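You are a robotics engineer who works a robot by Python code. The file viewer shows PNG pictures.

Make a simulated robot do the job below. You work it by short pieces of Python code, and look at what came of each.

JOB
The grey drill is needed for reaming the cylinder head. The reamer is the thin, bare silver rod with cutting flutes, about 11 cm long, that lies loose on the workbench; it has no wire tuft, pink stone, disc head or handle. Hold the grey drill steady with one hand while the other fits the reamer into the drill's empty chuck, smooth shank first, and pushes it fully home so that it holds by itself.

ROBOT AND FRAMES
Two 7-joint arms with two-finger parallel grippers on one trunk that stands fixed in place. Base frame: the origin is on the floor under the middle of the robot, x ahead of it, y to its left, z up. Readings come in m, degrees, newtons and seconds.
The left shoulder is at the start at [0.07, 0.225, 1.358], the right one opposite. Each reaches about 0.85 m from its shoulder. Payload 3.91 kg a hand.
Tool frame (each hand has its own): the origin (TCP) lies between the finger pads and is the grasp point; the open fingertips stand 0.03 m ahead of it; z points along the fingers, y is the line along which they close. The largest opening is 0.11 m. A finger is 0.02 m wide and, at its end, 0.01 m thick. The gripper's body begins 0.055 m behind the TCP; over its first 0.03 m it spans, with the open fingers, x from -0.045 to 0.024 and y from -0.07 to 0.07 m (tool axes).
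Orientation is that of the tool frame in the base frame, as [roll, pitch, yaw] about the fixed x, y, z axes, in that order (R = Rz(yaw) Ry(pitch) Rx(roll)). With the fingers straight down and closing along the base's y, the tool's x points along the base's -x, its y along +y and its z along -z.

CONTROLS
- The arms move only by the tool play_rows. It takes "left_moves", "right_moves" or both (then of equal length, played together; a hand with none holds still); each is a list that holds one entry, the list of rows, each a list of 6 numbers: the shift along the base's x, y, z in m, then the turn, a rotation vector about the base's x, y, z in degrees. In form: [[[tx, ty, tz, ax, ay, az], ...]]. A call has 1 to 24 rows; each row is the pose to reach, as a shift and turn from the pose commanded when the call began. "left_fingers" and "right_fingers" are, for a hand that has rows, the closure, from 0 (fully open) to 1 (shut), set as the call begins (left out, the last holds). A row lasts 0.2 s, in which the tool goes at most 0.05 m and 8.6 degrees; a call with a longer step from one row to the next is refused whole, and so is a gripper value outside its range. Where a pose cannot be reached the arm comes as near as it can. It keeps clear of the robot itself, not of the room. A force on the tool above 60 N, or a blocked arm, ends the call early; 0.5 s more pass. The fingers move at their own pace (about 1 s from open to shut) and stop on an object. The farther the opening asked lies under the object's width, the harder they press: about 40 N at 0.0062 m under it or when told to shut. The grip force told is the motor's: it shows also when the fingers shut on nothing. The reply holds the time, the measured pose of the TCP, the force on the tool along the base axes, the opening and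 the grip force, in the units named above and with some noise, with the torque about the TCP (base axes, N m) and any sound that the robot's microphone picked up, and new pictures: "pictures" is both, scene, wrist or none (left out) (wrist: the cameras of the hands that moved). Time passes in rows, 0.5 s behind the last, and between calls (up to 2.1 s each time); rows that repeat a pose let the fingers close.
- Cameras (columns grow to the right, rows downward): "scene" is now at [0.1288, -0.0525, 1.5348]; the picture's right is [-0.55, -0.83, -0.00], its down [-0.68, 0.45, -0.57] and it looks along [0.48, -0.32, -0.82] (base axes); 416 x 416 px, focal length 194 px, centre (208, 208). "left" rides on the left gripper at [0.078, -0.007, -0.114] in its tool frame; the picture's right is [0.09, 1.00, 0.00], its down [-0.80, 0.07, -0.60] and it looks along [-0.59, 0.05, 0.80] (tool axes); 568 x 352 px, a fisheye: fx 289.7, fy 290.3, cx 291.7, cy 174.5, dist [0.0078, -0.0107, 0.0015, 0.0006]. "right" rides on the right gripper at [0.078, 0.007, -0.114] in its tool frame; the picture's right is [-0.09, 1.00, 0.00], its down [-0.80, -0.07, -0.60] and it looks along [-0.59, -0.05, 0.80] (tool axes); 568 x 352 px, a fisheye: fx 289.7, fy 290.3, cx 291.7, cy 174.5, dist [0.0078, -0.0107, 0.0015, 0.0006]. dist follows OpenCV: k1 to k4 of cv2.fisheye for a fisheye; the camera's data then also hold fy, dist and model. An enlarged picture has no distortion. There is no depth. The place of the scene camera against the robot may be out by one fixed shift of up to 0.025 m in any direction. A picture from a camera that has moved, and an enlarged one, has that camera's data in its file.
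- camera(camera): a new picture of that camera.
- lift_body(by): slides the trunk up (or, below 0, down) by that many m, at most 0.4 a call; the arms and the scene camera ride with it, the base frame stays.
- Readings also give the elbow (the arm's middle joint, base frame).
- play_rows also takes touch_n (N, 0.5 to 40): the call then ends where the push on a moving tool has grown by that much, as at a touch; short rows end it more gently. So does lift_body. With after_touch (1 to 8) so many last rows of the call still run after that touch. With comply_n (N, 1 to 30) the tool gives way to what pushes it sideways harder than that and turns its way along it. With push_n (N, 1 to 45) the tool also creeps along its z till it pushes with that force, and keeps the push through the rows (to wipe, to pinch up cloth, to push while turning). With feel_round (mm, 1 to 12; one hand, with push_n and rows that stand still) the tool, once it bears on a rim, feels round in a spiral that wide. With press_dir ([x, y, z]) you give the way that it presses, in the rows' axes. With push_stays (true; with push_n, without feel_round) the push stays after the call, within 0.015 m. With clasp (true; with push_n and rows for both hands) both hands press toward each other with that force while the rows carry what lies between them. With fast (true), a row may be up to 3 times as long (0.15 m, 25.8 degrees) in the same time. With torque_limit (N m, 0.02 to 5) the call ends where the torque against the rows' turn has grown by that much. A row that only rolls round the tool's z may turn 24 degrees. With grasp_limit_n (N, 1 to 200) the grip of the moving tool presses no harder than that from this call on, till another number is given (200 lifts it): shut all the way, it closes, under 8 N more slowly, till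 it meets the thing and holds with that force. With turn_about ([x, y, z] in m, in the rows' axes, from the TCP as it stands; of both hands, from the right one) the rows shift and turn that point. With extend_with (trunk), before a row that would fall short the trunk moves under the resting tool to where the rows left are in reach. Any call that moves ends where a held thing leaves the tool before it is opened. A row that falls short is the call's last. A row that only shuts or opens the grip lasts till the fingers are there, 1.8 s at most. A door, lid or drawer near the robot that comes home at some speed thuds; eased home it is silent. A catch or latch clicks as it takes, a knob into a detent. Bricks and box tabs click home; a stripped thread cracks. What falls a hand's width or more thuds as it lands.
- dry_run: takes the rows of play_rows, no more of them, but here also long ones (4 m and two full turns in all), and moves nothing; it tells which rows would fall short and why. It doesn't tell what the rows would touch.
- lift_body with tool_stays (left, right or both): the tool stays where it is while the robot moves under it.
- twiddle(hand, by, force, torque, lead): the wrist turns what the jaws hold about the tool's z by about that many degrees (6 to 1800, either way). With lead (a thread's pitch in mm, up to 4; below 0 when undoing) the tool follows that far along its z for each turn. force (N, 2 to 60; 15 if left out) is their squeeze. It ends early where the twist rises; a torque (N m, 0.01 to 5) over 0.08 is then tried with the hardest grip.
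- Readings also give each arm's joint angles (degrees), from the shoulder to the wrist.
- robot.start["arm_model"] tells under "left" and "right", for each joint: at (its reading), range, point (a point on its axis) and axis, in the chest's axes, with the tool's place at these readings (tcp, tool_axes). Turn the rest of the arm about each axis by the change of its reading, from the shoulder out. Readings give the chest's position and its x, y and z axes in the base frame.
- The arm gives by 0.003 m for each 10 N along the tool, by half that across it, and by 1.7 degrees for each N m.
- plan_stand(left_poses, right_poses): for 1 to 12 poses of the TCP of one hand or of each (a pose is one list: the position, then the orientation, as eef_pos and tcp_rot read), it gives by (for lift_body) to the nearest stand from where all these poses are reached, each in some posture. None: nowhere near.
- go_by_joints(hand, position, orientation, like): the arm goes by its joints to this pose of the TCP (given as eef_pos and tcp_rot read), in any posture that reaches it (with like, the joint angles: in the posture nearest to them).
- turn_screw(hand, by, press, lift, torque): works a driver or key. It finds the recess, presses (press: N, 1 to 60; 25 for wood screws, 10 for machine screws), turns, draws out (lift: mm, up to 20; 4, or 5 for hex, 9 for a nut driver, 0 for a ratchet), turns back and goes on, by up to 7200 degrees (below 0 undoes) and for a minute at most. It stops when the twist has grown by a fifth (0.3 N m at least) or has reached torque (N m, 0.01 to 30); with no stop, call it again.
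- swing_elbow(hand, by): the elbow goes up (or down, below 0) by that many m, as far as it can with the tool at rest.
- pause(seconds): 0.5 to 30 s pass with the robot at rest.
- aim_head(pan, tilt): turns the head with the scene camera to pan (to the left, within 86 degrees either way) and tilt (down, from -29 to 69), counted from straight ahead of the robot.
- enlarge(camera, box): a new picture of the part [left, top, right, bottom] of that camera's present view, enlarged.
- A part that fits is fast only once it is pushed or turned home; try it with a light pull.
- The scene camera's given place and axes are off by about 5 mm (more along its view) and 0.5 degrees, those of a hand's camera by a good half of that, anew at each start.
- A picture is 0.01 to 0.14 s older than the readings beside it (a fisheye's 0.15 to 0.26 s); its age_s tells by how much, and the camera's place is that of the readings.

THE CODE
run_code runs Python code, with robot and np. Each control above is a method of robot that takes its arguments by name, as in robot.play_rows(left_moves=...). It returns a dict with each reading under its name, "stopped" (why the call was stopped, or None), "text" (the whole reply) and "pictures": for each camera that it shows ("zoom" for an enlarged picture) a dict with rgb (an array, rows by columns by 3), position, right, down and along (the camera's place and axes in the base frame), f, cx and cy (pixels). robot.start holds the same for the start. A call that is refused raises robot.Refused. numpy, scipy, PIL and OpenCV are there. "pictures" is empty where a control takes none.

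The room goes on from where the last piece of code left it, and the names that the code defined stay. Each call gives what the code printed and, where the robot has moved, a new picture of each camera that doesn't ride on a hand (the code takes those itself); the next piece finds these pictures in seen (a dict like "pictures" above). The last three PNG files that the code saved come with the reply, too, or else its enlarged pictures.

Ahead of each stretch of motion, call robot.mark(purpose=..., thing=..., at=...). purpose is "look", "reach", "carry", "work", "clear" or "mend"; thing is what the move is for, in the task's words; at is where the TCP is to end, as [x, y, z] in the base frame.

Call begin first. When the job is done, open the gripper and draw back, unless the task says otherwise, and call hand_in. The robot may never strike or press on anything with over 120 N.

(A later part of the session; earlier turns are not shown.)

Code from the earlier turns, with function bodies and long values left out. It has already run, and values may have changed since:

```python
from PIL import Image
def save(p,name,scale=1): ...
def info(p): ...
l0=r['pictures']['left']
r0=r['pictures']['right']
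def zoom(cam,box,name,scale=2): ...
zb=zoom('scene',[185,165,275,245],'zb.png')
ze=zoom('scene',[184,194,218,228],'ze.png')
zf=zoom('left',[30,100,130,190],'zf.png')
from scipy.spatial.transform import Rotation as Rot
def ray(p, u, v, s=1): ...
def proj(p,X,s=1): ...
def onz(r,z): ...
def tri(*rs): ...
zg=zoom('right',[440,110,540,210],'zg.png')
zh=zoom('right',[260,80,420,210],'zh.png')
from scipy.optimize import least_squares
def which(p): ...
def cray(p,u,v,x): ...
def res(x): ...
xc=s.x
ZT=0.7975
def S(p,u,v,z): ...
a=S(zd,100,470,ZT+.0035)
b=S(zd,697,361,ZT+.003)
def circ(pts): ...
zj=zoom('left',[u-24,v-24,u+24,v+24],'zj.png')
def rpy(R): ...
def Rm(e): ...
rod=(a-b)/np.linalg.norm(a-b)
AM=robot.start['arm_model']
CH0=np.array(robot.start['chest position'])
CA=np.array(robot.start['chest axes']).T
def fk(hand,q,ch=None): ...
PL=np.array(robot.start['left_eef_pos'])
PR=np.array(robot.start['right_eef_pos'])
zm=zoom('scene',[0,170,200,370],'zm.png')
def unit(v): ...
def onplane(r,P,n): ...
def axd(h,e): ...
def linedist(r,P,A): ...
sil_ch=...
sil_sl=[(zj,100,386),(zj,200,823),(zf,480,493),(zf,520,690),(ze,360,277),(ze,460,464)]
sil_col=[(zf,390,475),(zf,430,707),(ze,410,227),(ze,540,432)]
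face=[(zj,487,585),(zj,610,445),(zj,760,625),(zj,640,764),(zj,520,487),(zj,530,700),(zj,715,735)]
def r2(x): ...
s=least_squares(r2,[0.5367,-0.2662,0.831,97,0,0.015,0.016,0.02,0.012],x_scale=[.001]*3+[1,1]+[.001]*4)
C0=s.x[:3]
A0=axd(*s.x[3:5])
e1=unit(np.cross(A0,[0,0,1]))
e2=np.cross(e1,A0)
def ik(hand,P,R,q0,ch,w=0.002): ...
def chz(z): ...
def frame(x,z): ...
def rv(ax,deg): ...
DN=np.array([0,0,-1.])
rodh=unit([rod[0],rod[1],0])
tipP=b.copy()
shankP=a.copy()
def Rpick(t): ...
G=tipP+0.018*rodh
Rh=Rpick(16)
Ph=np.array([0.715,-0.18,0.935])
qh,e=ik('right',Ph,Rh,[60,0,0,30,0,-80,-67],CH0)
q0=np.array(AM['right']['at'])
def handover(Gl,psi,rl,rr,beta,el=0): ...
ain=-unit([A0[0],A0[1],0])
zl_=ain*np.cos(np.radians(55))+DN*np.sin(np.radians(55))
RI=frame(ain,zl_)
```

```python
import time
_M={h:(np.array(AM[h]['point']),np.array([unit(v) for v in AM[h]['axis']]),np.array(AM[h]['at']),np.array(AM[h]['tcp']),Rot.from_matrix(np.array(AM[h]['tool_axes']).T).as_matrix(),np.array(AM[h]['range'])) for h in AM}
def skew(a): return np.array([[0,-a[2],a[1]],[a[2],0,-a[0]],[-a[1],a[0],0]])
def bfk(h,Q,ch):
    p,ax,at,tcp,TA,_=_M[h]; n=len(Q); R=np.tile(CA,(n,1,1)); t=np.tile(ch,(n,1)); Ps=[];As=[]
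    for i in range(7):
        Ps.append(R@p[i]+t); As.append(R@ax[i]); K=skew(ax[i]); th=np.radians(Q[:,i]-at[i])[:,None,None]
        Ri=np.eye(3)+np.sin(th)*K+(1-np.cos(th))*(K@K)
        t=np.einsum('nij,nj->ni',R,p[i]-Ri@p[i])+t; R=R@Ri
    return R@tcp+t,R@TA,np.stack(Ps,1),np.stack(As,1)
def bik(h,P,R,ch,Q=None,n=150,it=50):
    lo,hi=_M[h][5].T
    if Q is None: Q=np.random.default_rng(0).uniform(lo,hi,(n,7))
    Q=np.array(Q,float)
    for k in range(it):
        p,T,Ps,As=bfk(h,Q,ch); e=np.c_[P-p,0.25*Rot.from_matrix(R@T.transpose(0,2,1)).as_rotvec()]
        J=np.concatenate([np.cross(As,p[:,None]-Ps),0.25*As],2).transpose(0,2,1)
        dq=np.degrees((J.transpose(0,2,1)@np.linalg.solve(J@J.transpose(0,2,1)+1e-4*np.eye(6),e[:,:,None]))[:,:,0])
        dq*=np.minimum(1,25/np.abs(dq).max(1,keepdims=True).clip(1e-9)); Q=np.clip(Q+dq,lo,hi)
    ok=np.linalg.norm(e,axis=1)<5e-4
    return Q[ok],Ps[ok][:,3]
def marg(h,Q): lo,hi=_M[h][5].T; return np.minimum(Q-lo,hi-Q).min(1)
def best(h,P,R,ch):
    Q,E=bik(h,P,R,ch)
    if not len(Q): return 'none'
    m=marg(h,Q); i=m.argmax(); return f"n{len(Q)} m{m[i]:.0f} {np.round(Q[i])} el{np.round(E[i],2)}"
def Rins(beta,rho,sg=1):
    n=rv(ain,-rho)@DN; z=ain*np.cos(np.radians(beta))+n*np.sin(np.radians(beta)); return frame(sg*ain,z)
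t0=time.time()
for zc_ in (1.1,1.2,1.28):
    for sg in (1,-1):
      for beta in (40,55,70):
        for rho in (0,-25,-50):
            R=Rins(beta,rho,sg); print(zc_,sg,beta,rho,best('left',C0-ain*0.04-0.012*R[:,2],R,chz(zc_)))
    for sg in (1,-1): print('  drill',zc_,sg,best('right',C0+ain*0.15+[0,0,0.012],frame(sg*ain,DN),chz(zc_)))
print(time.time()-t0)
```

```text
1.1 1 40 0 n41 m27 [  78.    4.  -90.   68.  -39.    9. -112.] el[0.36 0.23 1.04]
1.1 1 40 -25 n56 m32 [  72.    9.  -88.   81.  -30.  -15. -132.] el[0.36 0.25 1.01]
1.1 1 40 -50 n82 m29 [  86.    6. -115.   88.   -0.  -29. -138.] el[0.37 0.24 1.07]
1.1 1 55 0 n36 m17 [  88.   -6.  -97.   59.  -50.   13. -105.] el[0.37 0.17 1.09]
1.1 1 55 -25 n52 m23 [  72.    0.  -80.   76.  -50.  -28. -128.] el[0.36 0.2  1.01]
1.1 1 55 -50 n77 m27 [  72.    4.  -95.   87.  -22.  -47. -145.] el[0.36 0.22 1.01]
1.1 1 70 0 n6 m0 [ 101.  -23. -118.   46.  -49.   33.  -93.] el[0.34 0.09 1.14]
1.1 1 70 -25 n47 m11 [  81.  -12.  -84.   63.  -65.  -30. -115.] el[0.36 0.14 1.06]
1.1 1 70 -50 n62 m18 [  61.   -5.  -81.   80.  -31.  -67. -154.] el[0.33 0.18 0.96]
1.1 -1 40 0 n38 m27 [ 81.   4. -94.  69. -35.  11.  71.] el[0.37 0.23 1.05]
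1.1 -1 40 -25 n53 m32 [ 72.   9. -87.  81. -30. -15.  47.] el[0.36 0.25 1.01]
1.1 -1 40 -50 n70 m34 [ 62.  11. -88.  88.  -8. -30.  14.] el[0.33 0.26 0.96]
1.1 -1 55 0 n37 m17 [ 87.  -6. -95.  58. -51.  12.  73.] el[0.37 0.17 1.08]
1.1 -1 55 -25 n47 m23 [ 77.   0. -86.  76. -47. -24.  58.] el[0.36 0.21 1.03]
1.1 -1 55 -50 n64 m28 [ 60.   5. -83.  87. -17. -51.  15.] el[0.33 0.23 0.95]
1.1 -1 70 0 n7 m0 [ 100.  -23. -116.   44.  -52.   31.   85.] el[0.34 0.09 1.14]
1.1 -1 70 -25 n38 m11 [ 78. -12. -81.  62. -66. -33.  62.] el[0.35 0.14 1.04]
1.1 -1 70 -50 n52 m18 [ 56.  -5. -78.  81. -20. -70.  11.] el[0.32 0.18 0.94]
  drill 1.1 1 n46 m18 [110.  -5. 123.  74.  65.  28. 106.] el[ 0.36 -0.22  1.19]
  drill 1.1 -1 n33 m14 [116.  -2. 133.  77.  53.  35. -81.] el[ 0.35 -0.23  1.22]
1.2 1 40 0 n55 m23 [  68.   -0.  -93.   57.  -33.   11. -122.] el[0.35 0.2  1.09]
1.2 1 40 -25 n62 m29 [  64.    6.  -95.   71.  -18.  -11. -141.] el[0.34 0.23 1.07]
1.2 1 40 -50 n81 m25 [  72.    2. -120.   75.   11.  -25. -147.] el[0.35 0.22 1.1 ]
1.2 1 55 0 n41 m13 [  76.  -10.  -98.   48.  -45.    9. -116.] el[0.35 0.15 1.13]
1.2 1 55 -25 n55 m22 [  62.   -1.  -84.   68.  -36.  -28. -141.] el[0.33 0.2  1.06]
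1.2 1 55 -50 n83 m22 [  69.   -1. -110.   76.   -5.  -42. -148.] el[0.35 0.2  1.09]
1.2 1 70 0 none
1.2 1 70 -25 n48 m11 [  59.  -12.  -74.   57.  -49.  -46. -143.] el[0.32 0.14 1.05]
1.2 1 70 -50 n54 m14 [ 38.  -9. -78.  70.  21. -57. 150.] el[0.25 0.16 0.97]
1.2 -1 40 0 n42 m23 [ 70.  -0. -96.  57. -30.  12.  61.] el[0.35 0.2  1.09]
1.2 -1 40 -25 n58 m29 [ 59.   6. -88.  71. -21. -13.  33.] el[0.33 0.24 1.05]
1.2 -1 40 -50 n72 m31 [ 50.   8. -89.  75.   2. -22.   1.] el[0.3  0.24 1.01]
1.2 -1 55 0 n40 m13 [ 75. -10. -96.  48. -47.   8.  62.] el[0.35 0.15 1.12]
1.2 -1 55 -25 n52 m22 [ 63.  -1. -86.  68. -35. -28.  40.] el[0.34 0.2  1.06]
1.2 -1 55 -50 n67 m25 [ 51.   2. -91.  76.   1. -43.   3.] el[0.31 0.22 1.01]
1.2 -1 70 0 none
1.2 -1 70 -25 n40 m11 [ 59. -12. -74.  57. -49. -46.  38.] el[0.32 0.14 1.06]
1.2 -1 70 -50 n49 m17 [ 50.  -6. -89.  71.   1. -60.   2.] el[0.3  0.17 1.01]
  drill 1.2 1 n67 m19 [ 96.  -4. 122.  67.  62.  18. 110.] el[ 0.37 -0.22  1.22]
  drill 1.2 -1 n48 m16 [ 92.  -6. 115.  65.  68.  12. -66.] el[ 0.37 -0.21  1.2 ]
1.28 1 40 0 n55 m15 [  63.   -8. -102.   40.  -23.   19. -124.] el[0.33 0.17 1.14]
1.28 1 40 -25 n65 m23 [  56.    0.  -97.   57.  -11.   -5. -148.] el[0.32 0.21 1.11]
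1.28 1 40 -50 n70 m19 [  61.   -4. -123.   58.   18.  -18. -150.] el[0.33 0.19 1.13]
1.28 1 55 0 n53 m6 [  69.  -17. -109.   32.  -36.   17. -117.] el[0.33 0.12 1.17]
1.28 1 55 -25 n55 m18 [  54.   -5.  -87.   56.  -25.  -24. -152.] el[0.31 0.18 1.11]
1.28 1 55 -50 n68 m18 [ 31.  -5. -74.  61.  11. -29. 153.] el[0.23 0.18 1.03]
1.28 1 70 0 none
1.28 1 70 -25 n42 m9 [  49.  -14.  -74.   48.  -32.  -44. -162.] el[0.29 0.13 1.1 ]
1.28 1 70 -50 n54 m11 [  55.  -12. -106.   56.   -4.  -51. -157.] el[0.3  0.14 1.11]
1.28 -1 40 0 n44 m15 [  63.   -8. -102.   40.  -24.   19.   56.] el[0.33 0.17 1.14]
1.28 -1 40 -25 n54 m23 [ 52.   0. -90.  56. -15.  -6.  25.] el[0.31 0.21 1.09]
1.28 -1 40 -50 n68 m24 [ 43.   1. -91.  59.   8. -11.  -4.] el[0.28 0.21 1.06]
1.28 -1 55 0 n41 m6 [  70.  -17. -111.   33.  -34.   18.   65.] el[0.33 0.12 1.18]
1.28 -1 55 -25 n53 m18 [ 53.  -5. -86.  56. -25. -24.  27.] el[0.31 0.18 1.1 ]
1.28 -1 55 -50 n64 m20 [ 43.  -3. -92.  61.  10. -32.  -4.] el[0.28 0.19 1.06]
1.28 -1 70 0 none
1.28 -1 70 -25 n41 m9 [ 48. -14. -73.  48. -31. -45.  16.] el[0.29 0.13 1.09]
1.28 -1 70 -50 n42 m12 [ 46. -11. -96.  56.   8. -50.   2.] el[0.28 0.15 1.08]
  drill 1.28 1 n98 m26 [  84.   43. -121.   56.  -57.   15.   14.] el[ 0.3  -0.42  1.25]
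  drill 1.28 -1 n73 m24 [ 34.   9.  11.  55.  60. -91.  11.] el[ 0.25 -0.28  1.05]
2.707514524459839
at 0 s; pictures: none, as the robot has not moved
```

```python
def fam(h,P,R,ch,q0,n=40):
    Q=np.array(q0)+np.random.default_rng(1).normal(0,18,(n,7)); Q,E=bik(h,P,R,ch,Q,it=30)
    if not len(Q): return -1,None,None
    m=marg(h,Q); i=m.argmax(); return m[i],Q[i],E[i]
for Gl in ([0.58,-0.12,1.0],[0.62,-0.08,1.0],[0.55,-0.05,1.0]):
  for psi in (-80,-65,-50):
    for rl,rr in ((5,96),(20,81)):
        pl,RL,pr,RR=handover(np.array(Gl),psi,rl,rr,55)
        ml,ql,el=fam('left',pl,RL,chz(1.18),[75,5,-90,60,-40,10,-110]); mr,qr,er=fam('right',pr,RR,chz(1.18),[20,5,15,100,0,-25,80])
        print(Gl,psi,rl,rr,'L',round(ml),None if ql is None else np.round(ql),'R',round(mr),None if qr is None else (np.round(qr),np.round(er,2)))
Rp=Rpick(7.5); G=tipP+0.018*rodh; Pp=G-0.0285*Rp[:,2]; Phov=Pp-0.065*Rp[:,2]+[-0.003,0,0]
ZL=1.035; DZ=CH0[2]-ZL
qh,e=ik('right',Phov,Rp,[75,0,0,30,0,-95,-67],chz(ZL)); print(Phov,np.round(qh),e)
for t in np.linspace(0,1,11):
    p,T,pts=fk('right',q0+(qh-q0)*t); print(p,T[:,2],pts[3],round(np.linalg.norm(np.cross(p-PR,unit(Phov+[0,0,DZ]-PR))),3))
```

```text
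[0.58, -0.12, 1.0] -80 5 96 L 32 [ 102.    9. -101.   67.  -51.   29.  -98.] R 24 (array([ -6.,  14., -30., 120.,  23., -14.,  92.]), array([ 0.06, -0.29,  0.89]))
[0.58, -0.12, 1.0] -80 20 81 L 26 [ 104.    3. -112.   55.  -44.   52.  -89.] R 19 (array([ 10.,  30., -43., 125.,  33., -42., 103.]), array([ 0.13, -0.36,  0.92]))
[0.58, -0.12, 1.0] -65 5 96 L 35 [ 103.   12. -101.   76.  -48.   16.  -80.] R 23 (array([-12.,   1.,  -4., 121., -21., -11.,  97.]), array([ 0.03, -0.23,  0.88]))
[0.58, -0.12, 1.0] -65 20 81 L 34 [ 99.  11. -99.  66. -50.  31. -79.] R 18 (array([ -7.,  -4.,  -0., 126., -31., -36., 101.]), array([ 0.05, -0.2 ,  0.88]))
[0.58, -0.12, 1.0] -50 5 96 L 34 [ 103.   12. -100.   81.  -50.    5.  -64.] R 28 (array([ -6.,   9.,   5., 116., -42.,  -3., 111.]), array([ 0.06, -0.27,  0.88]))
[0.58, -0.12, 1.0] -50 20 81 L 38 [ 99.  15. -98.  77. -46.  17. -62.] R 24 (array([  2.,   3.,  11., 120., -60., -26., 119.]), array([ 0.1 , -0.24,  0.88]))
[0.62, -0.08, 1.0] -80 5 96 L 32 [ 104.    9. -108.   59.  -49.   38. -102.] R 33 (array([  5.,  10., -35., 110.,  27., -14.,  92.]), array([ 0.11, -0.27,  0.88]))
[0.62, -0.08, 1.0] -80 20 81 L 23 [ 104.    0. -120.   43.  -42.   62.  -93.] R 30 (array([ 27.,  28., -56., 114.,  37., -46., 110.]), array([ 0.2 , -0.35,  0.94]))
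[0.62, -0.08, 1.0] -65 5 96 L 36 [ 104.   13. -105.   69.  -47.   23.  -85.] R 32 (array([ -0.,  11., -19., 112.,  -4., -12., 102.]), array([ 0.09, -0.28,  0.88]))
[0.62, -0.08, 1.0] -65 20 81 L 33 [ 103.   10. -108.   58.  -44.   42.  -81.] R 26 (array([  3.,   6., -14., 118., -15., -36., 103.]), array([ 0.1 , -0.25,  0.88]))
[0.62, -0.08, 1.0] -50 5 96 L 36 [ 104.   15. -103.   76.  -48.   10.  -70.] R 35 (array([  3.,  16.,  -9., 109., -28.,  -3., 113.]), array([ 0.11, -0.3 ,  0.89]))
[0.62, -0.08, 1.0] -50 20 81 L 39 [ 100.   16. -101.   70.  -45.   24.  -68.] R 31 (array([  8.,  10.,  -2., 113., -45., -26., 119.]), array([ 0.13, -0.27,  0.89]))
[0.55, -0.05, 1.0] -80 5 96 L 39 [ 107.   24. -107.   85.  -45.   29.  -93.] R 27 (array([  3.,  16., -51., 117.,  44., -15.,  87.]), array([ 0.1 , -0.29,  0.89]))
[0.55, -0.05, 1.0] -80 20 81 L 36 [ 107.   19. -111.   74.  -44.   47.  -89.] R 21 (array([  6.,  11., -50., 123.,  47., -37.,  78.]), array([ 0.11, -0.27,  0.89]))
[0.55, -0.05, 1.0] -65 5 96 L 39 [ 108.   26. -106.   93.  -45.   16.  -78.] R 21 (array([-16.,  -1., -18., 123.,  -9., -12.,  87.]), array([ 0.01, -0.21,  0.89]))
[0.55, -0.05, 1.0] -65 20 81 L 40 [ 104.   26. -104.   84.  -44.   31.  -75.] R 16 (array([-14.,  -7., -18., 128.,  -9., -38.,  83.]), array([ 0.02, -0.18,  0.89]))
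[0.55, -0.05, 1.0] -50 5 96 L 35 [ 106.   27. -102.   98.  -49.    3.  -63.] R 23 (array([-11.,   1.,  -4., 121., -37., -10., 101.]), array([ 0.03, -0.23,  0.88]))
[0.55, -0.05, 1.0] -50 20 81 L 38 [101.  30. -99.  93. -46.  16. -62.] R 18 (array([ -6.,  -4.,   0., 126., -49., -34., 109.]), array([ 0.06, -0.2 ,  0.88]))
[ 0.7384 -0.1869  0.8932] [  78.   -3.   -4.   30.   -0. -101.  -66.] 8.982925251717802e-06
[ 0.375  -0.5068  1.006 ] [ 0.002  -0.0013 -1.    ] [ 0.1255 -0.5158  1.4136] 0.005
[ 0.45   -0.5574  1.028 ] [ 0.3166 -0.0832 -0.9449] [ 0.096  -0.5248  1.3701] 0.085
[ 0.5041 -0.6077  1.0518] [ 0.5215 -0.2066 -0.8279] [ 0.0851 -0.5233  1.3187] 0.161
[ 0.5416 -0.6473  1.0654] [ 0.6067 -0.3389 -0.719 ] [ 0.0945 -0.5112  1.2669] 0.217
[ 0.5724 -0.6654  1.0647] [ 0.5994 -0.4427 -0.6669] [ 0.1228 -0.4889  1.2224] 0.249
[ 0.6063 -0.6535  1.0545] [ 0.5417 -0.4879 -0.6845] [ 0.1661 -0.4573  1.1917] 0.261
[ 0.6476 -0.6077  1.0467] [ 0.4688 -0.4615 -0.7531] [ 0.2182 -0.4175  1.1794] 0.254
[ 0.6925 -0.5296  1.0543] [ 0.3958 -0.3722 -0.8396] [ 0.2715 -0.3709  1.1876] 0.229
[ 0.7306 -0.4261  1.0858] [ 0.3193 -0.2474 -0.9148] [ 0.3185 -0.3191  1.2154] 0.181
[ 0.7492 -0.308   1.1419] [ 0.2295 -0.1256 -0.9652] [ 0.3521 -0.2639  1.2591] 0.105
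[ 0.7384 -0.1869  1.2156] [ 0.1229 -0.0441 -0.9914] [ 0.3674 -0.2074  1.3128] 0.0
at 0 s; pictures: none, as the robot has not moved
```

```python
GH=np.array([0.60,-0.10,0.99]); PSI,RHOL,RHOR,BETA=-60,15,86,55
plH,RLH,prH,RRH=handover(GH,PSI,RHOL,RHOR,BETA)
Pready=np.array([0.56,0.01,1.075])
for zc_ in (1.357,1.25,1.18,1.035):
    m,q,el=fam('left',Pready,RLH,chz(zc_),[75+(1.357-zc_)*150,15,-90,70,-40,10,-80]); print(zc_,round(m),np.round(q),el)
ql0=np.array(AM['left']['at'])
Q,E=bik('left',Pready,RLH,CH0,n=300)
o=np.argsort(Q[:,2]); Q=Q[o];E=E[o]
for q,el in list(zip(Q,E))[::8]:
    ts=np.linspace(0,1,21)[:,None]; p,T,Ps,_=bfk('left',ql0+(q-ql0)*ts,CH0)
    d=unit(Pready-PL); s_=np.clip((p-PL)@d,0,np.linalg.norm(Pready-PL)); dev=np.linalg.norm(p-PL-s_[:,None]*d,axis=1).max()
    print(np.round(q),el,'dev',round(dev,3),'minz',round(p[:,2].min(),3))
```

```text
1.357 43 [  91.   33. -104.   86.  -41.   17.  -86.] [0.334  0.3695 1.3546]
1.25 38 [ 107.   33. -109.   91.  -42.   26.  -75.] [0.3221 0.3732 1.3213]
1.18 38 [ 116.   33. -108.   90.  -46.   32.  -71.] [0.3106 0.3701 1.288 ]
1.035 35 [ 133.   26. -112.   80.  -49.   50.  -67.] [0.2791 0.341  1.2179]
[ 115.   18. -147.   90.    0.   25.  -57.] [0.3399 0.3049 1.4644] dev 0.293 minz 0.991
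[ 115.   18. -147.   90.    0.   25.  -57.] [0.3399 0.3049 1.4644] dev 0.293 minz 0.991
[ 112.   21. -141.   90.   -6.   25.  -62.] [0.3398 0.3197 1.4519] dev 0.276 minz 0.991
[ 103.   28. -125.   89.  -24.   22.  -74.] [0.3381 0.3518 1.4089] dev 0.227 minz 0.991
[  94.   32. -110.   87.  -37.   19.  -82.] [0.3354 0.3664 1.3701] dev 0.189 minz 0.991
[ 82.  33. -91.  85. -51.  12. -92.] [0.33   0.3716 1.3189] dev 0.144 minz 0.991
[ 72.  32. -75.  82. -61.   5. -99.] [0.3241 0.3657 1.2786] dev 0.114 minz 0.991
[  61.   27.  -57.   80.  -72.   -5. -107.] [0.3155 0.3478 1.2341] dev 0.088 minz 0.991
[  57.   25.  -51.   78.  -76.   -9. -109.] [0.3118 0.3377 1.2183] dev 0.08 minz 0.991
[  51.   20.  -39.   76.  -83.  -19. -113.] [0.3046 0.3138 1.1912] dev 0.069 minz 0.991
[  33.  -18.  -10.   78.   77. -115.   70.] [0.2439 0.13   1.1307] dev 0.014 minz 0.991
[  32.  -20.   -7.   80.   70. -112.   75.] [0.2357 0.1194 1.1293] dev 0.011 minz 0.991
at 0 s; pictures: none, as the robot has not moved
```

```python
def L(v): return [float(x) for x in v]
robot.mark(purpose='reach',thing='reamer',at=L(Pready))
r=robot.go_by_joints(hand='left',position=L(Pready),orientation=L(rpy(RLH)),like=[82,33,-91,85,-51,12,-92]); print(r['text']); last=r
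DZ=last['chest position'][2]-ZL
robot.mark(purpose='reach',thing='reamer',at=L(Phov))
try:
    r=robot.go_by_joints(hand='right',position=L(Phov+[0,0,DZ]),orientation=L(rpy(Rp)),like=L(qh)); print(r['text']); last=r
except robot.Refused as e: print('refused',e)
```

```text
t: 3.8
left_eef_pos: [0.5606, 0.0092, 1.0744]
left_tcp_rot: [162.2, -33.5, -50.0]
left_ft_force: [0.5, 0.1, 0.1]
left_torque: [0.0, 0.03, 0.0]
left_opening: 0.11
left_grip_force: 0.1
left_joint angles: [80.8, 33.8, -89.4, 85.9, -51.7, 10.7, -92.6]
left_elbow: [0.3266, 0.3763, 1.3184]
right_eef_pos: [0.3786, -0.5083, 1.0029]
right_tcp_rot: [179.9, 0.0, -179.9]
right_ft_force: [-0.4, 0.2, -0.1]
right_torque: [0.02, 0.02, -0.03]
right_opening: 0.1101
right_grip_force: 0.2
right_joint angles: [-30.0, 104.5, 0.6, 97.8, -58.5, 8.5, 104.2]
right_elbow: [0.127, -0.5158, 1.4113]
trunk travel left (down, up): [-0.853, 0.087]
chest position: [0.0047, -0.0012, 1.3587]
chest axes: [[1.0, 0.0, -0.0039], [0.0, 1.0, 0.0015], [0.0039, -0.0015, 1.0]]
head pan, tilt: [-33.4, 54.8]
t: 9.0
left_eef_pos: [0.5594, 0.0116, 1.0746]
left_tcp_rot: [162.1, -33.5, -49.9]
left_ft_force: [0.0, -0.2, 0.3]
left_torque: [-0.01, 0.0, -0.01]
left_opening: 0.11
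left_grip_force: 0.0
left_joint angles: [80.9, 34.0, -89.2, 86.5, -51.8, 10.4, -92.3]
left_elbow: [0.3258, 0.3782, 1.3179]
right_eef_pos: [0.7418, -0.1861, 1.2164]
right_tcp_rot: [-172.4, -0.2, -110.0]
right_ft_force: [0.0, -0.1, 0.6]
right_torque: [0.04, 0.03, 0.0]
right_opening: 0.1101
right_grip_force: 0.0
right_joint angles: [77.0, -2.7, -1.9, 32.1, -9.5, -102.1, -57.7]
right_elbow: [0.3646, -0.2091, 1.3105]
trunk travel left (down, up): [-0.853, 0.087]
chest position: [0.0083, -0.0004, 1.3577]
chest axes: [[1.0, 0.0, -0.0056], [0.0, 1.0, -0.0001], [0.0056, 0.0001, 1.0]]
head pan, tilt: [-33.4, 54.8]
at 9 s; pictures: scene
```

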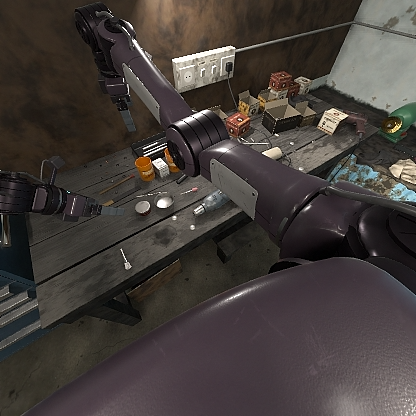

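```python
def cam(c): return robot.camera(camera=c)['pictures'][c]
def zat(c,X,half,name,scale=2,gamma=1):
    p=cam(c); u,v=proj(p,X); H,W=p['rgb'].shape[:2]
    u=np.clip(u,half,W-half); v=np.clip(v,half,H-half)
    z=robot.enlarge(camera=c,box=L([u-half,v-half,u+half,v+half]))['pictures']['zoom']
    im=Image.fromarray((255*(z['rgb']/255.)**gamma).astype(np.uint8)); im.resize((im.width*scale,im.height*scale),Image.LANCZOS).save(name); return z
mid=(tipP+shankP)/2
r1=zat('right',mid+[-0.02,0,0],55,'r1.png')
l1=cam('left'); save(l1,'l1.png',2)
l1z=zat('left',C0,30,'l1z.png',gamma=0.6)
```

```text
at 9 s; pictures: r1.png, l1.png, l1z.png
```

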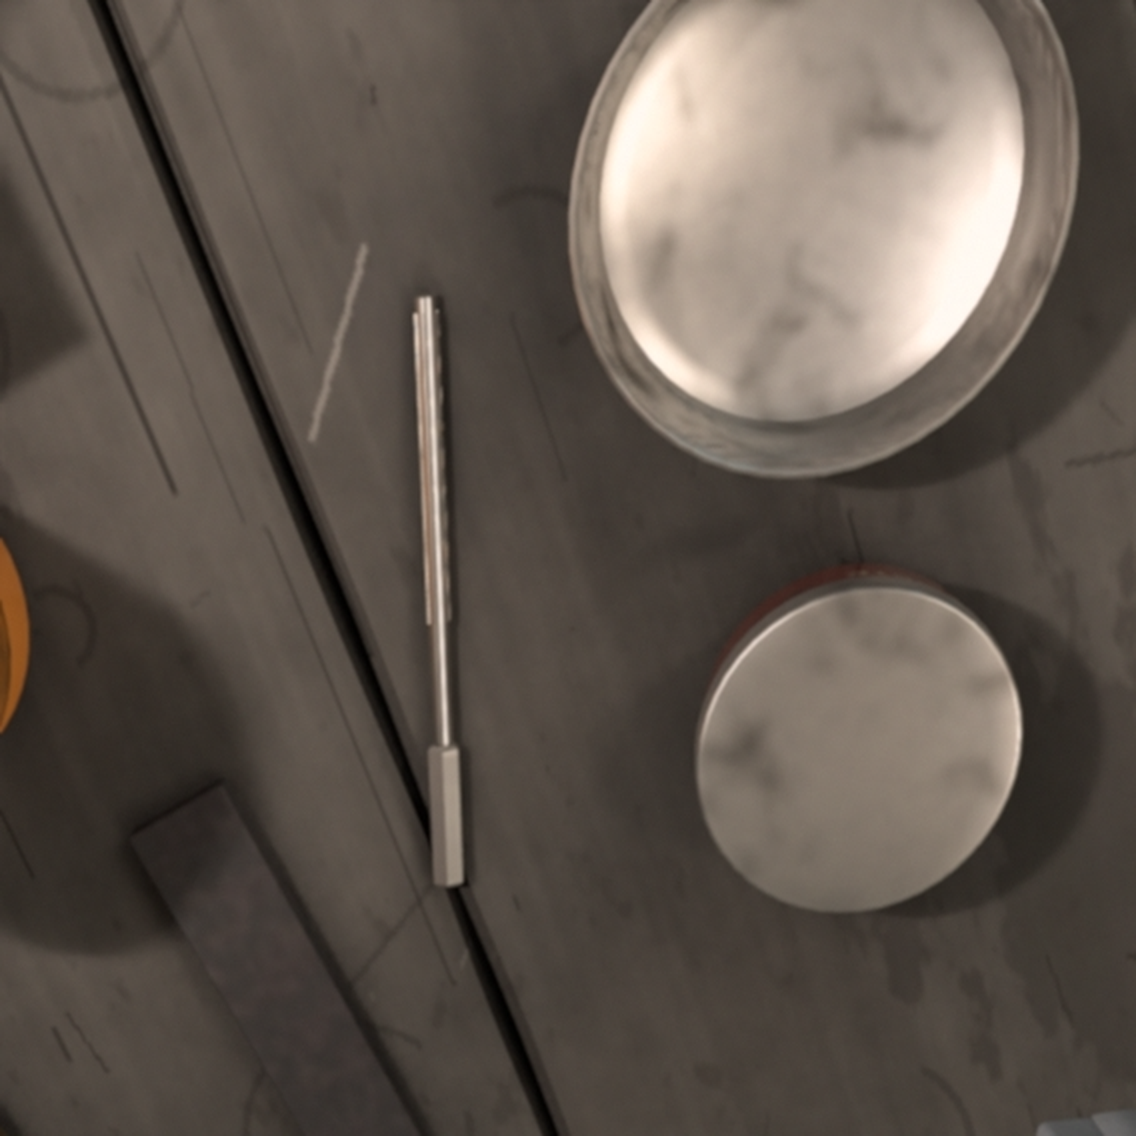

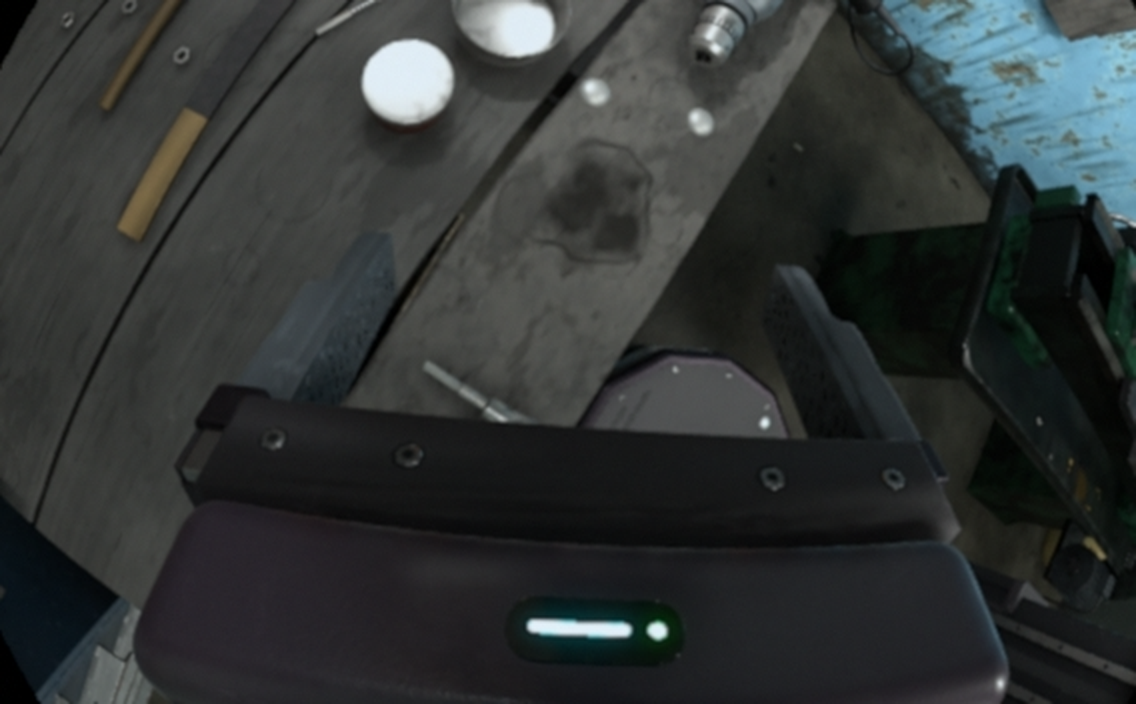

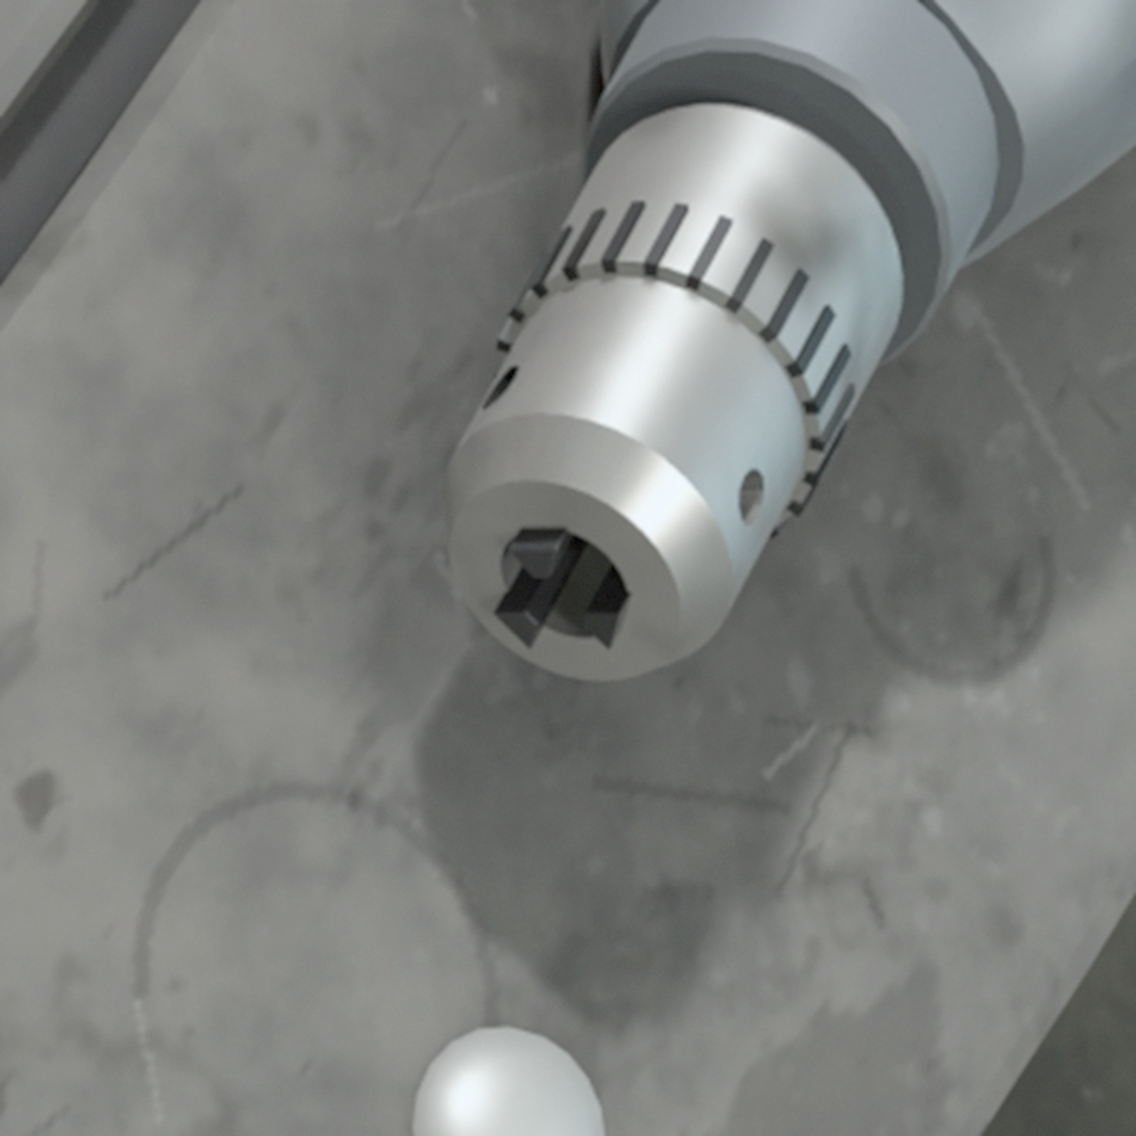

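```python
print('tip',onz(ray(r1,426,297,2),ZT+.003),'shank',onz(ray(r1,449,883,2),ZT+.003))
robot.mark(purpose='reach',thing='reamer',at=L(Phov))
r=robot.lift_body(by=-0.322,tool_stays='left'); print(r['text']); last=r
r2p=cam('right'); save(r2p,'r2.png',2)
r2z=zat('right',G,75,'r2z.png')
```

```text
tip [ 0.7473 -0.2103  0.8005] shank [ 0.7856 -0.1014  0.8005]
t: 14.5
left_eef_pos: [0.56, 0.0105, 1.0758]
left_tcp_rot: [162.1, -33.5, -50.0]
left_ft_force: [0.9, -0.6, 1.3]
left_torque: [0.04, -0.01, -0.07]
left_opening: 0.11
left_grip_force: 0.0
left_joint angles: [114.5, 25.3, -79.1, 71.9, -80.9, 32.1, -85.1]
left_elbow: [0.3201, 0.3334, 1.1574]
right_eef_pos: [0.7423, -0.1863, 0.8952]
right_tcp_rot: [-172.4, -0.1, -110.0]
right_ft_force: [-0.2, 0.7, -0.1]
right_torque: [0.04, -0.02, -0.02]
right_opening: 0.1101
right_grip_force: 0.0
right_joint angles: [77.3, -2.6, -1.8, 31.6, -9.7, -101.8, -57.5]
right_elbow: [0.3685, -0.2111, 0.9904]
trunk travel left (down, up): [-0.531, 0.409]
chest position: [0.0069, 0.0001, 1.0362]
chest axes: [[1.0, 0.0, -0.0054], [0.0, 1.0, -0.0001], [0.0054, 0.0001, 1.0]]
head pan, tilt: [-33.4, 54.8]
at 15 s; pictures: scene, r2.png, r2z.png
```

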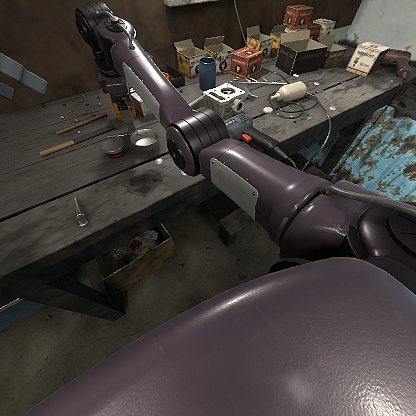

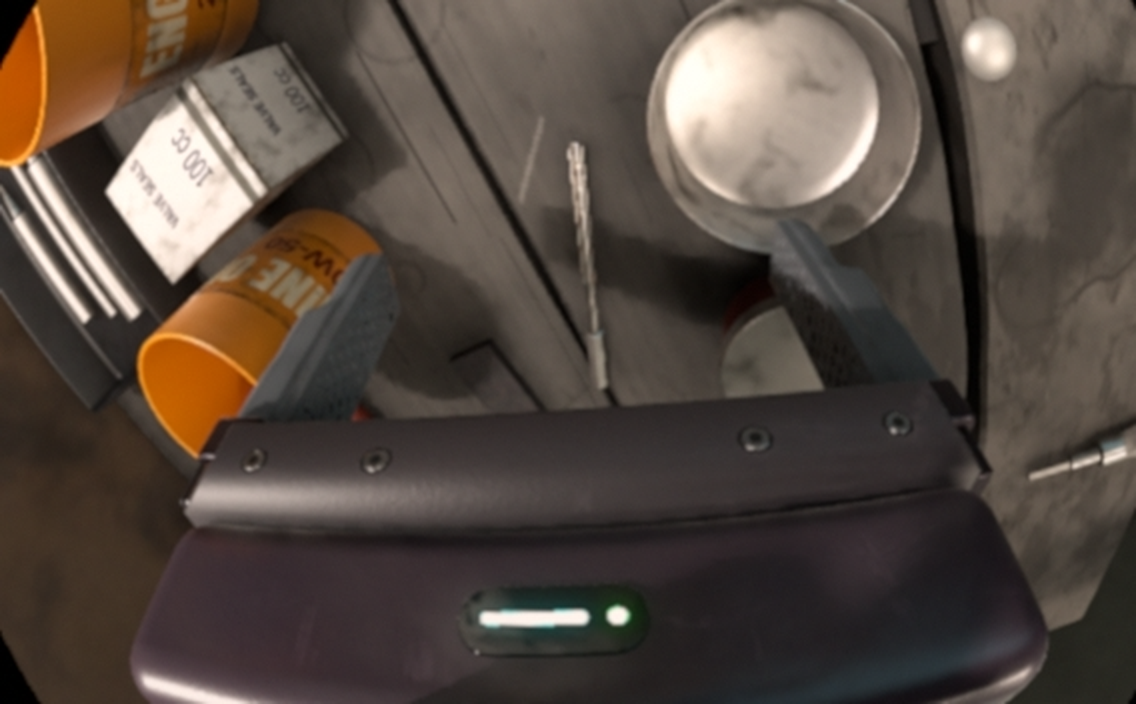

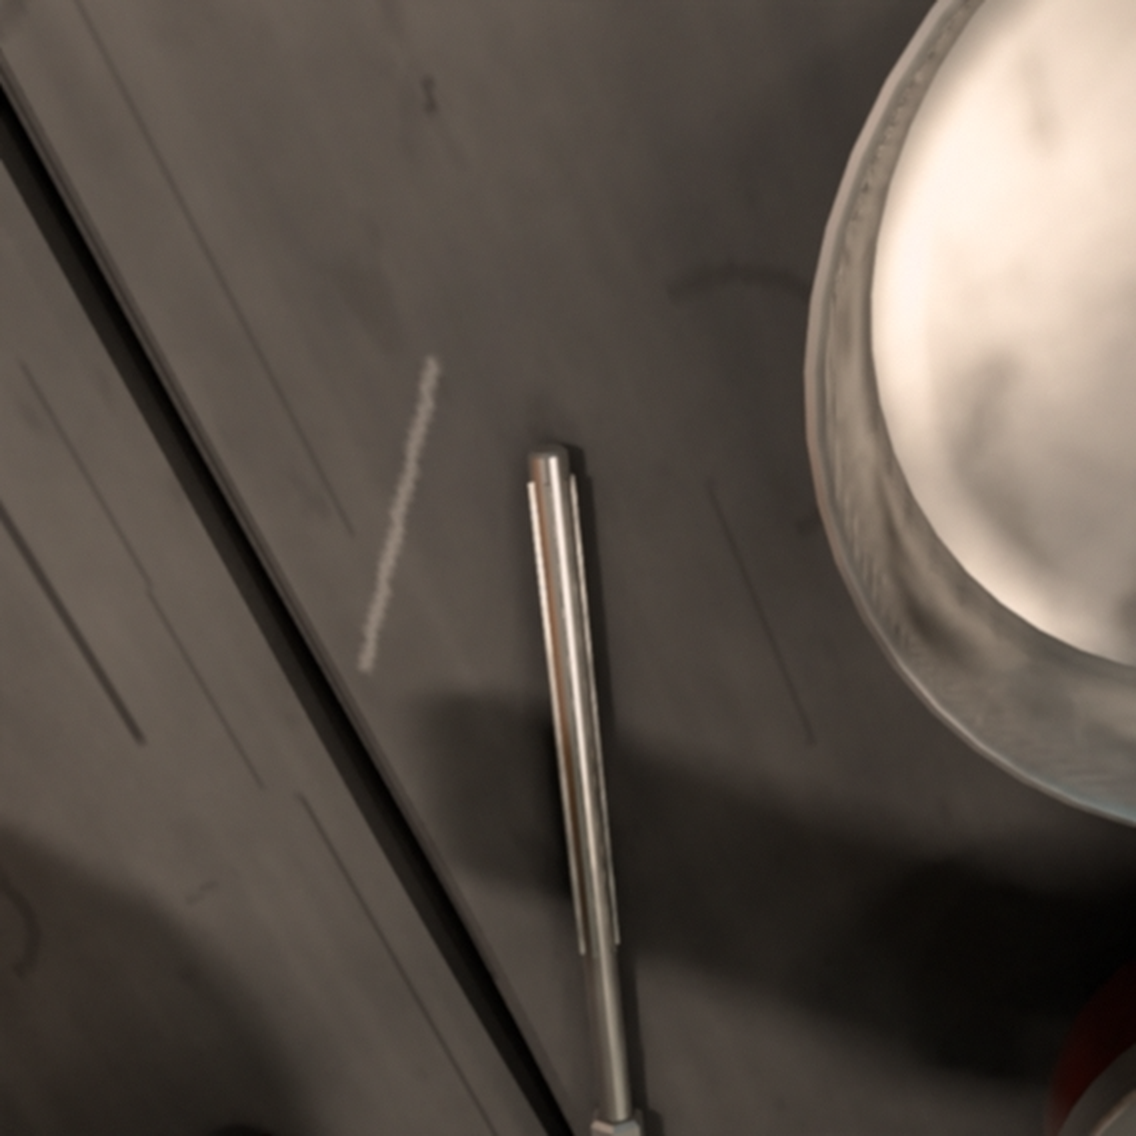

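```python
tip2=onz(ray(r2z,550,452,2),ZT+.0025); sh2=onz(ray(r2z,617,1122,2),ZT+.003)
print('tip',tip2,'shoulder',sh2,np.linalg.norm(sh2-tip2),np.degrees(np.arctan2(*(sh2-tip2)[[1,0]])))
print('core d',np.linalg.norm(onz(ray(r2z,531,465,2),ZT+.0025)-onz(ray(r2z,570,463,2),ZT+.0025)),'flute d',np.linalg.norm(onz(ray(r2z,528,485,2),ZT+.0025)-onz(ray(r2z,577,478,2),ZT+.0025)))
print('bowl',circ([onz(ray(r2z,u,v,2),ZT+.028) for u,v in [(935,0),(835,200),(805,380),(835,570),(950,735),(1130,822)]]))
print('tri',tri(ray(r2z,143,742,2),ray(r1,176,493,2)),tri(ray(r2z,429,95,2),ray(r1,373,96,2)))
def pose(r,h): return np.array(r[h+'_eef_pos']),Rm(r[h+'_tcp_rot'])
P,R=pose(last,'right')
fa=zat('right',P+R@[0,-0.055,0.025],40,'fa.png',gamma=0.7); fb=zat('right',P+R@[0,0.055,0.025],40,'fb.png',gamma=0.7)
for z,sg in ((fa,-1),(fb,1)):
    print([np.round(proj(z,P+R@[x,sg*y,0.03],2)) for x,y in ((0.01,0.055),(-0.01,0.055),(0.01,0.065))])
print(R.T@(np.array(fa['position'])-P))
```

```text
tip [ 0.7469 -0.2088  0.8   ] shoulder [ 0.7758 -0.1273  0.8005] 0.08643874271928499 70.45129260401207
core d 0.004211756374901524 flute d 0.005387064774011298
bowl (array([ 0.6749, -0.1943]), np.float64(0.04477292929504128))
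tri (array([ 0.8081, -0.1977,  0.7989]), [0.9, 0.9]) (array([ 0.7443, -0.2442,  0.7964]), [0.7, 0.7])
[array([577., 341.]), array([701., 710.]), array([362., 358.])]
[array([521., 342.]), array([473., 736.]), array([753., 324.])]
[ 0.0787  0.0094 -0.1136]
at 15 s; pictures: fa.png, fb.png
```

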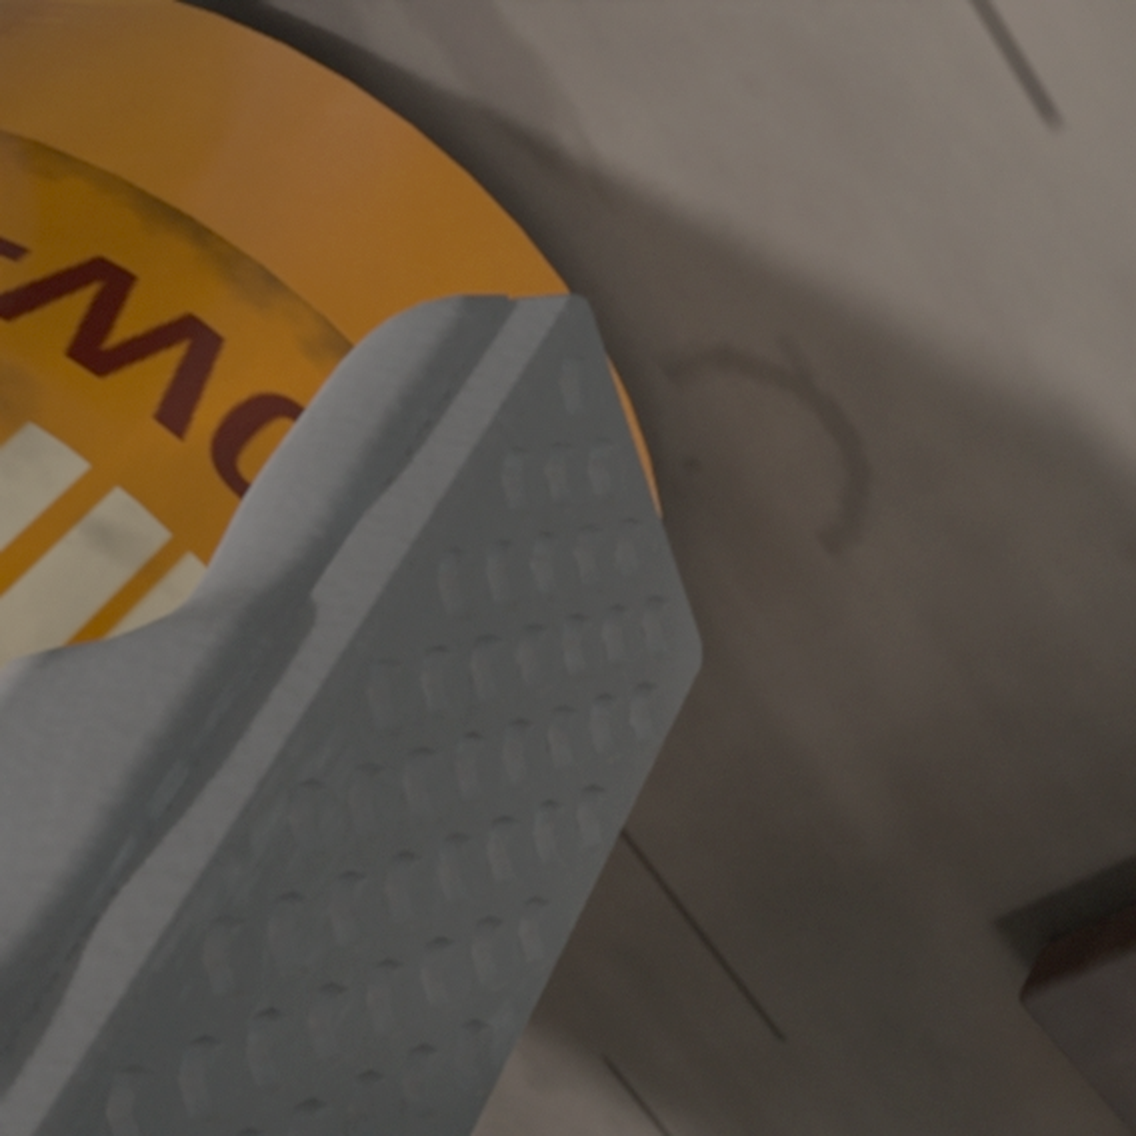

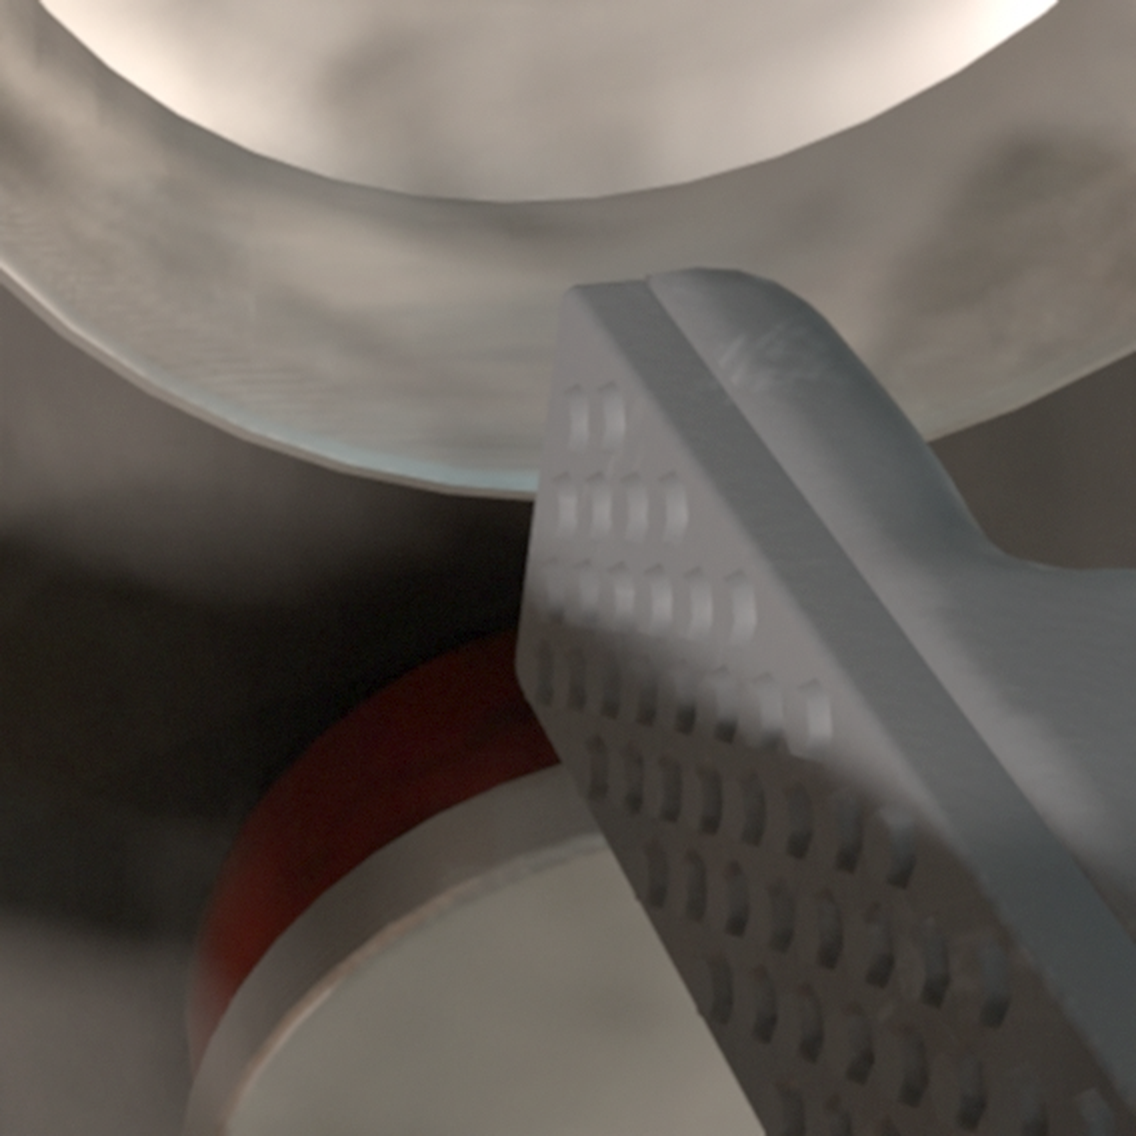

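```python
def camR(p): return np.c_[p['right'],p['down'],p['along']]
def cdir(p,u,v,s=2): return camR(p).T@ray(p,u,v,s)[1]
CAL={}
def calib(h,R0c,t0c,ob):
    def f(x):
        Rc=Rot.from_rotvec(x[3:]).as_matrix()@R0c; t=t0c+x[:3]; o=[]
        for p,u,v,X in ob: o+=list(np.cross(np.array(X)-t,Rc@cdir(p,u,v))/0.0002)
        return np.r_[o,x[:3]/0.003,x[3:]/np.radians(0.3)]
    s=least_squares(f,np.zeros(6),x_scale=0.01); print(h,s.x[:3],np.degrees(s.x[3:]),np.round(s.fun[:-6]*0.2,2))
    CAL[h]=(Rot.from_rotvec(s.x[3:]).as_matrix()@R0c,t0c+s.x[:3])
R0c=Rot.from_matrix([R.T@camR(fa),Rm(robot.start['right_tcp_rot']).T@camR(r0)]).mean().as_matrix(); print(R0c)
calib('right',R0c,np.array([0.078,0.007,-0.114]),[(fa,583,293,[.01,-.055,.03]),(fa,707,658,[-.01,-.055,.03]),(fb,567,285,[.01,.055,.03]),(fb,514,682,[-.01,.055,.03])])
def tray(h,p,u,v,s=2): return CAL[h][1],CAL[h][0]@cdir(p,u,v,s)
def wray(h,P,R,p,u,v,s=2): o,d=tray(h,p,u,v,s); return P+R@o,R@d
tip3=onz(wray('right',P,R,r2z,550,452),ZT+.0025); sh3=onz(wray('right',P,R,r2z,617,1122),ZT+.003); print(tip3,sh3,np.linalg.norm(sh3-tip3))
print('bowl',circ([onz(wray('right',P,R,r2z,u,v),ZT+.028) for u,v in [(935,0),(835,200),(805,380),(835,570),(950,735),(1130,822)]]))
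Pl,Rl=pose(last,'left')
fc=zat('left',Pl+Rl@[0,-0.055,0.025],40,'fc.png',gamma=0.7); fd=zat('left',Pl+Rl@[0,0.055,0.025],40,'fd.png',gamma=0.7)
print(Rl.T@(np.array(fc['position'])-Pl))
print(robot.camera(camera='right')['text'])
```

```text
[[-0.0886 -0.8017 -0.5911]
 [ 0.9961 -0.0701 -0.0542]
 [ 0.002  -0.5936  0.8048]]
right [-0.0018  0.001   0.0013] [-0.002  -0.1886 -0.0623] [ 0.08 -0.25 -0.08 -0.01  0.27  0.11 -0.08 -0.15  0.01  0.01  0.14 -0.04]
[ 0.7492 -0.2064  0.8   ] [ 0.7782 -0.1249  0.8005] 0.0864348251229673
bowl (array([ 0.6773, -0.192 ]), np.float64(0.0447152738661568))
[ 0.0777 -0.0081 -0.1147]
taken
at 15 s; pictures: fc.png, fd.png
```

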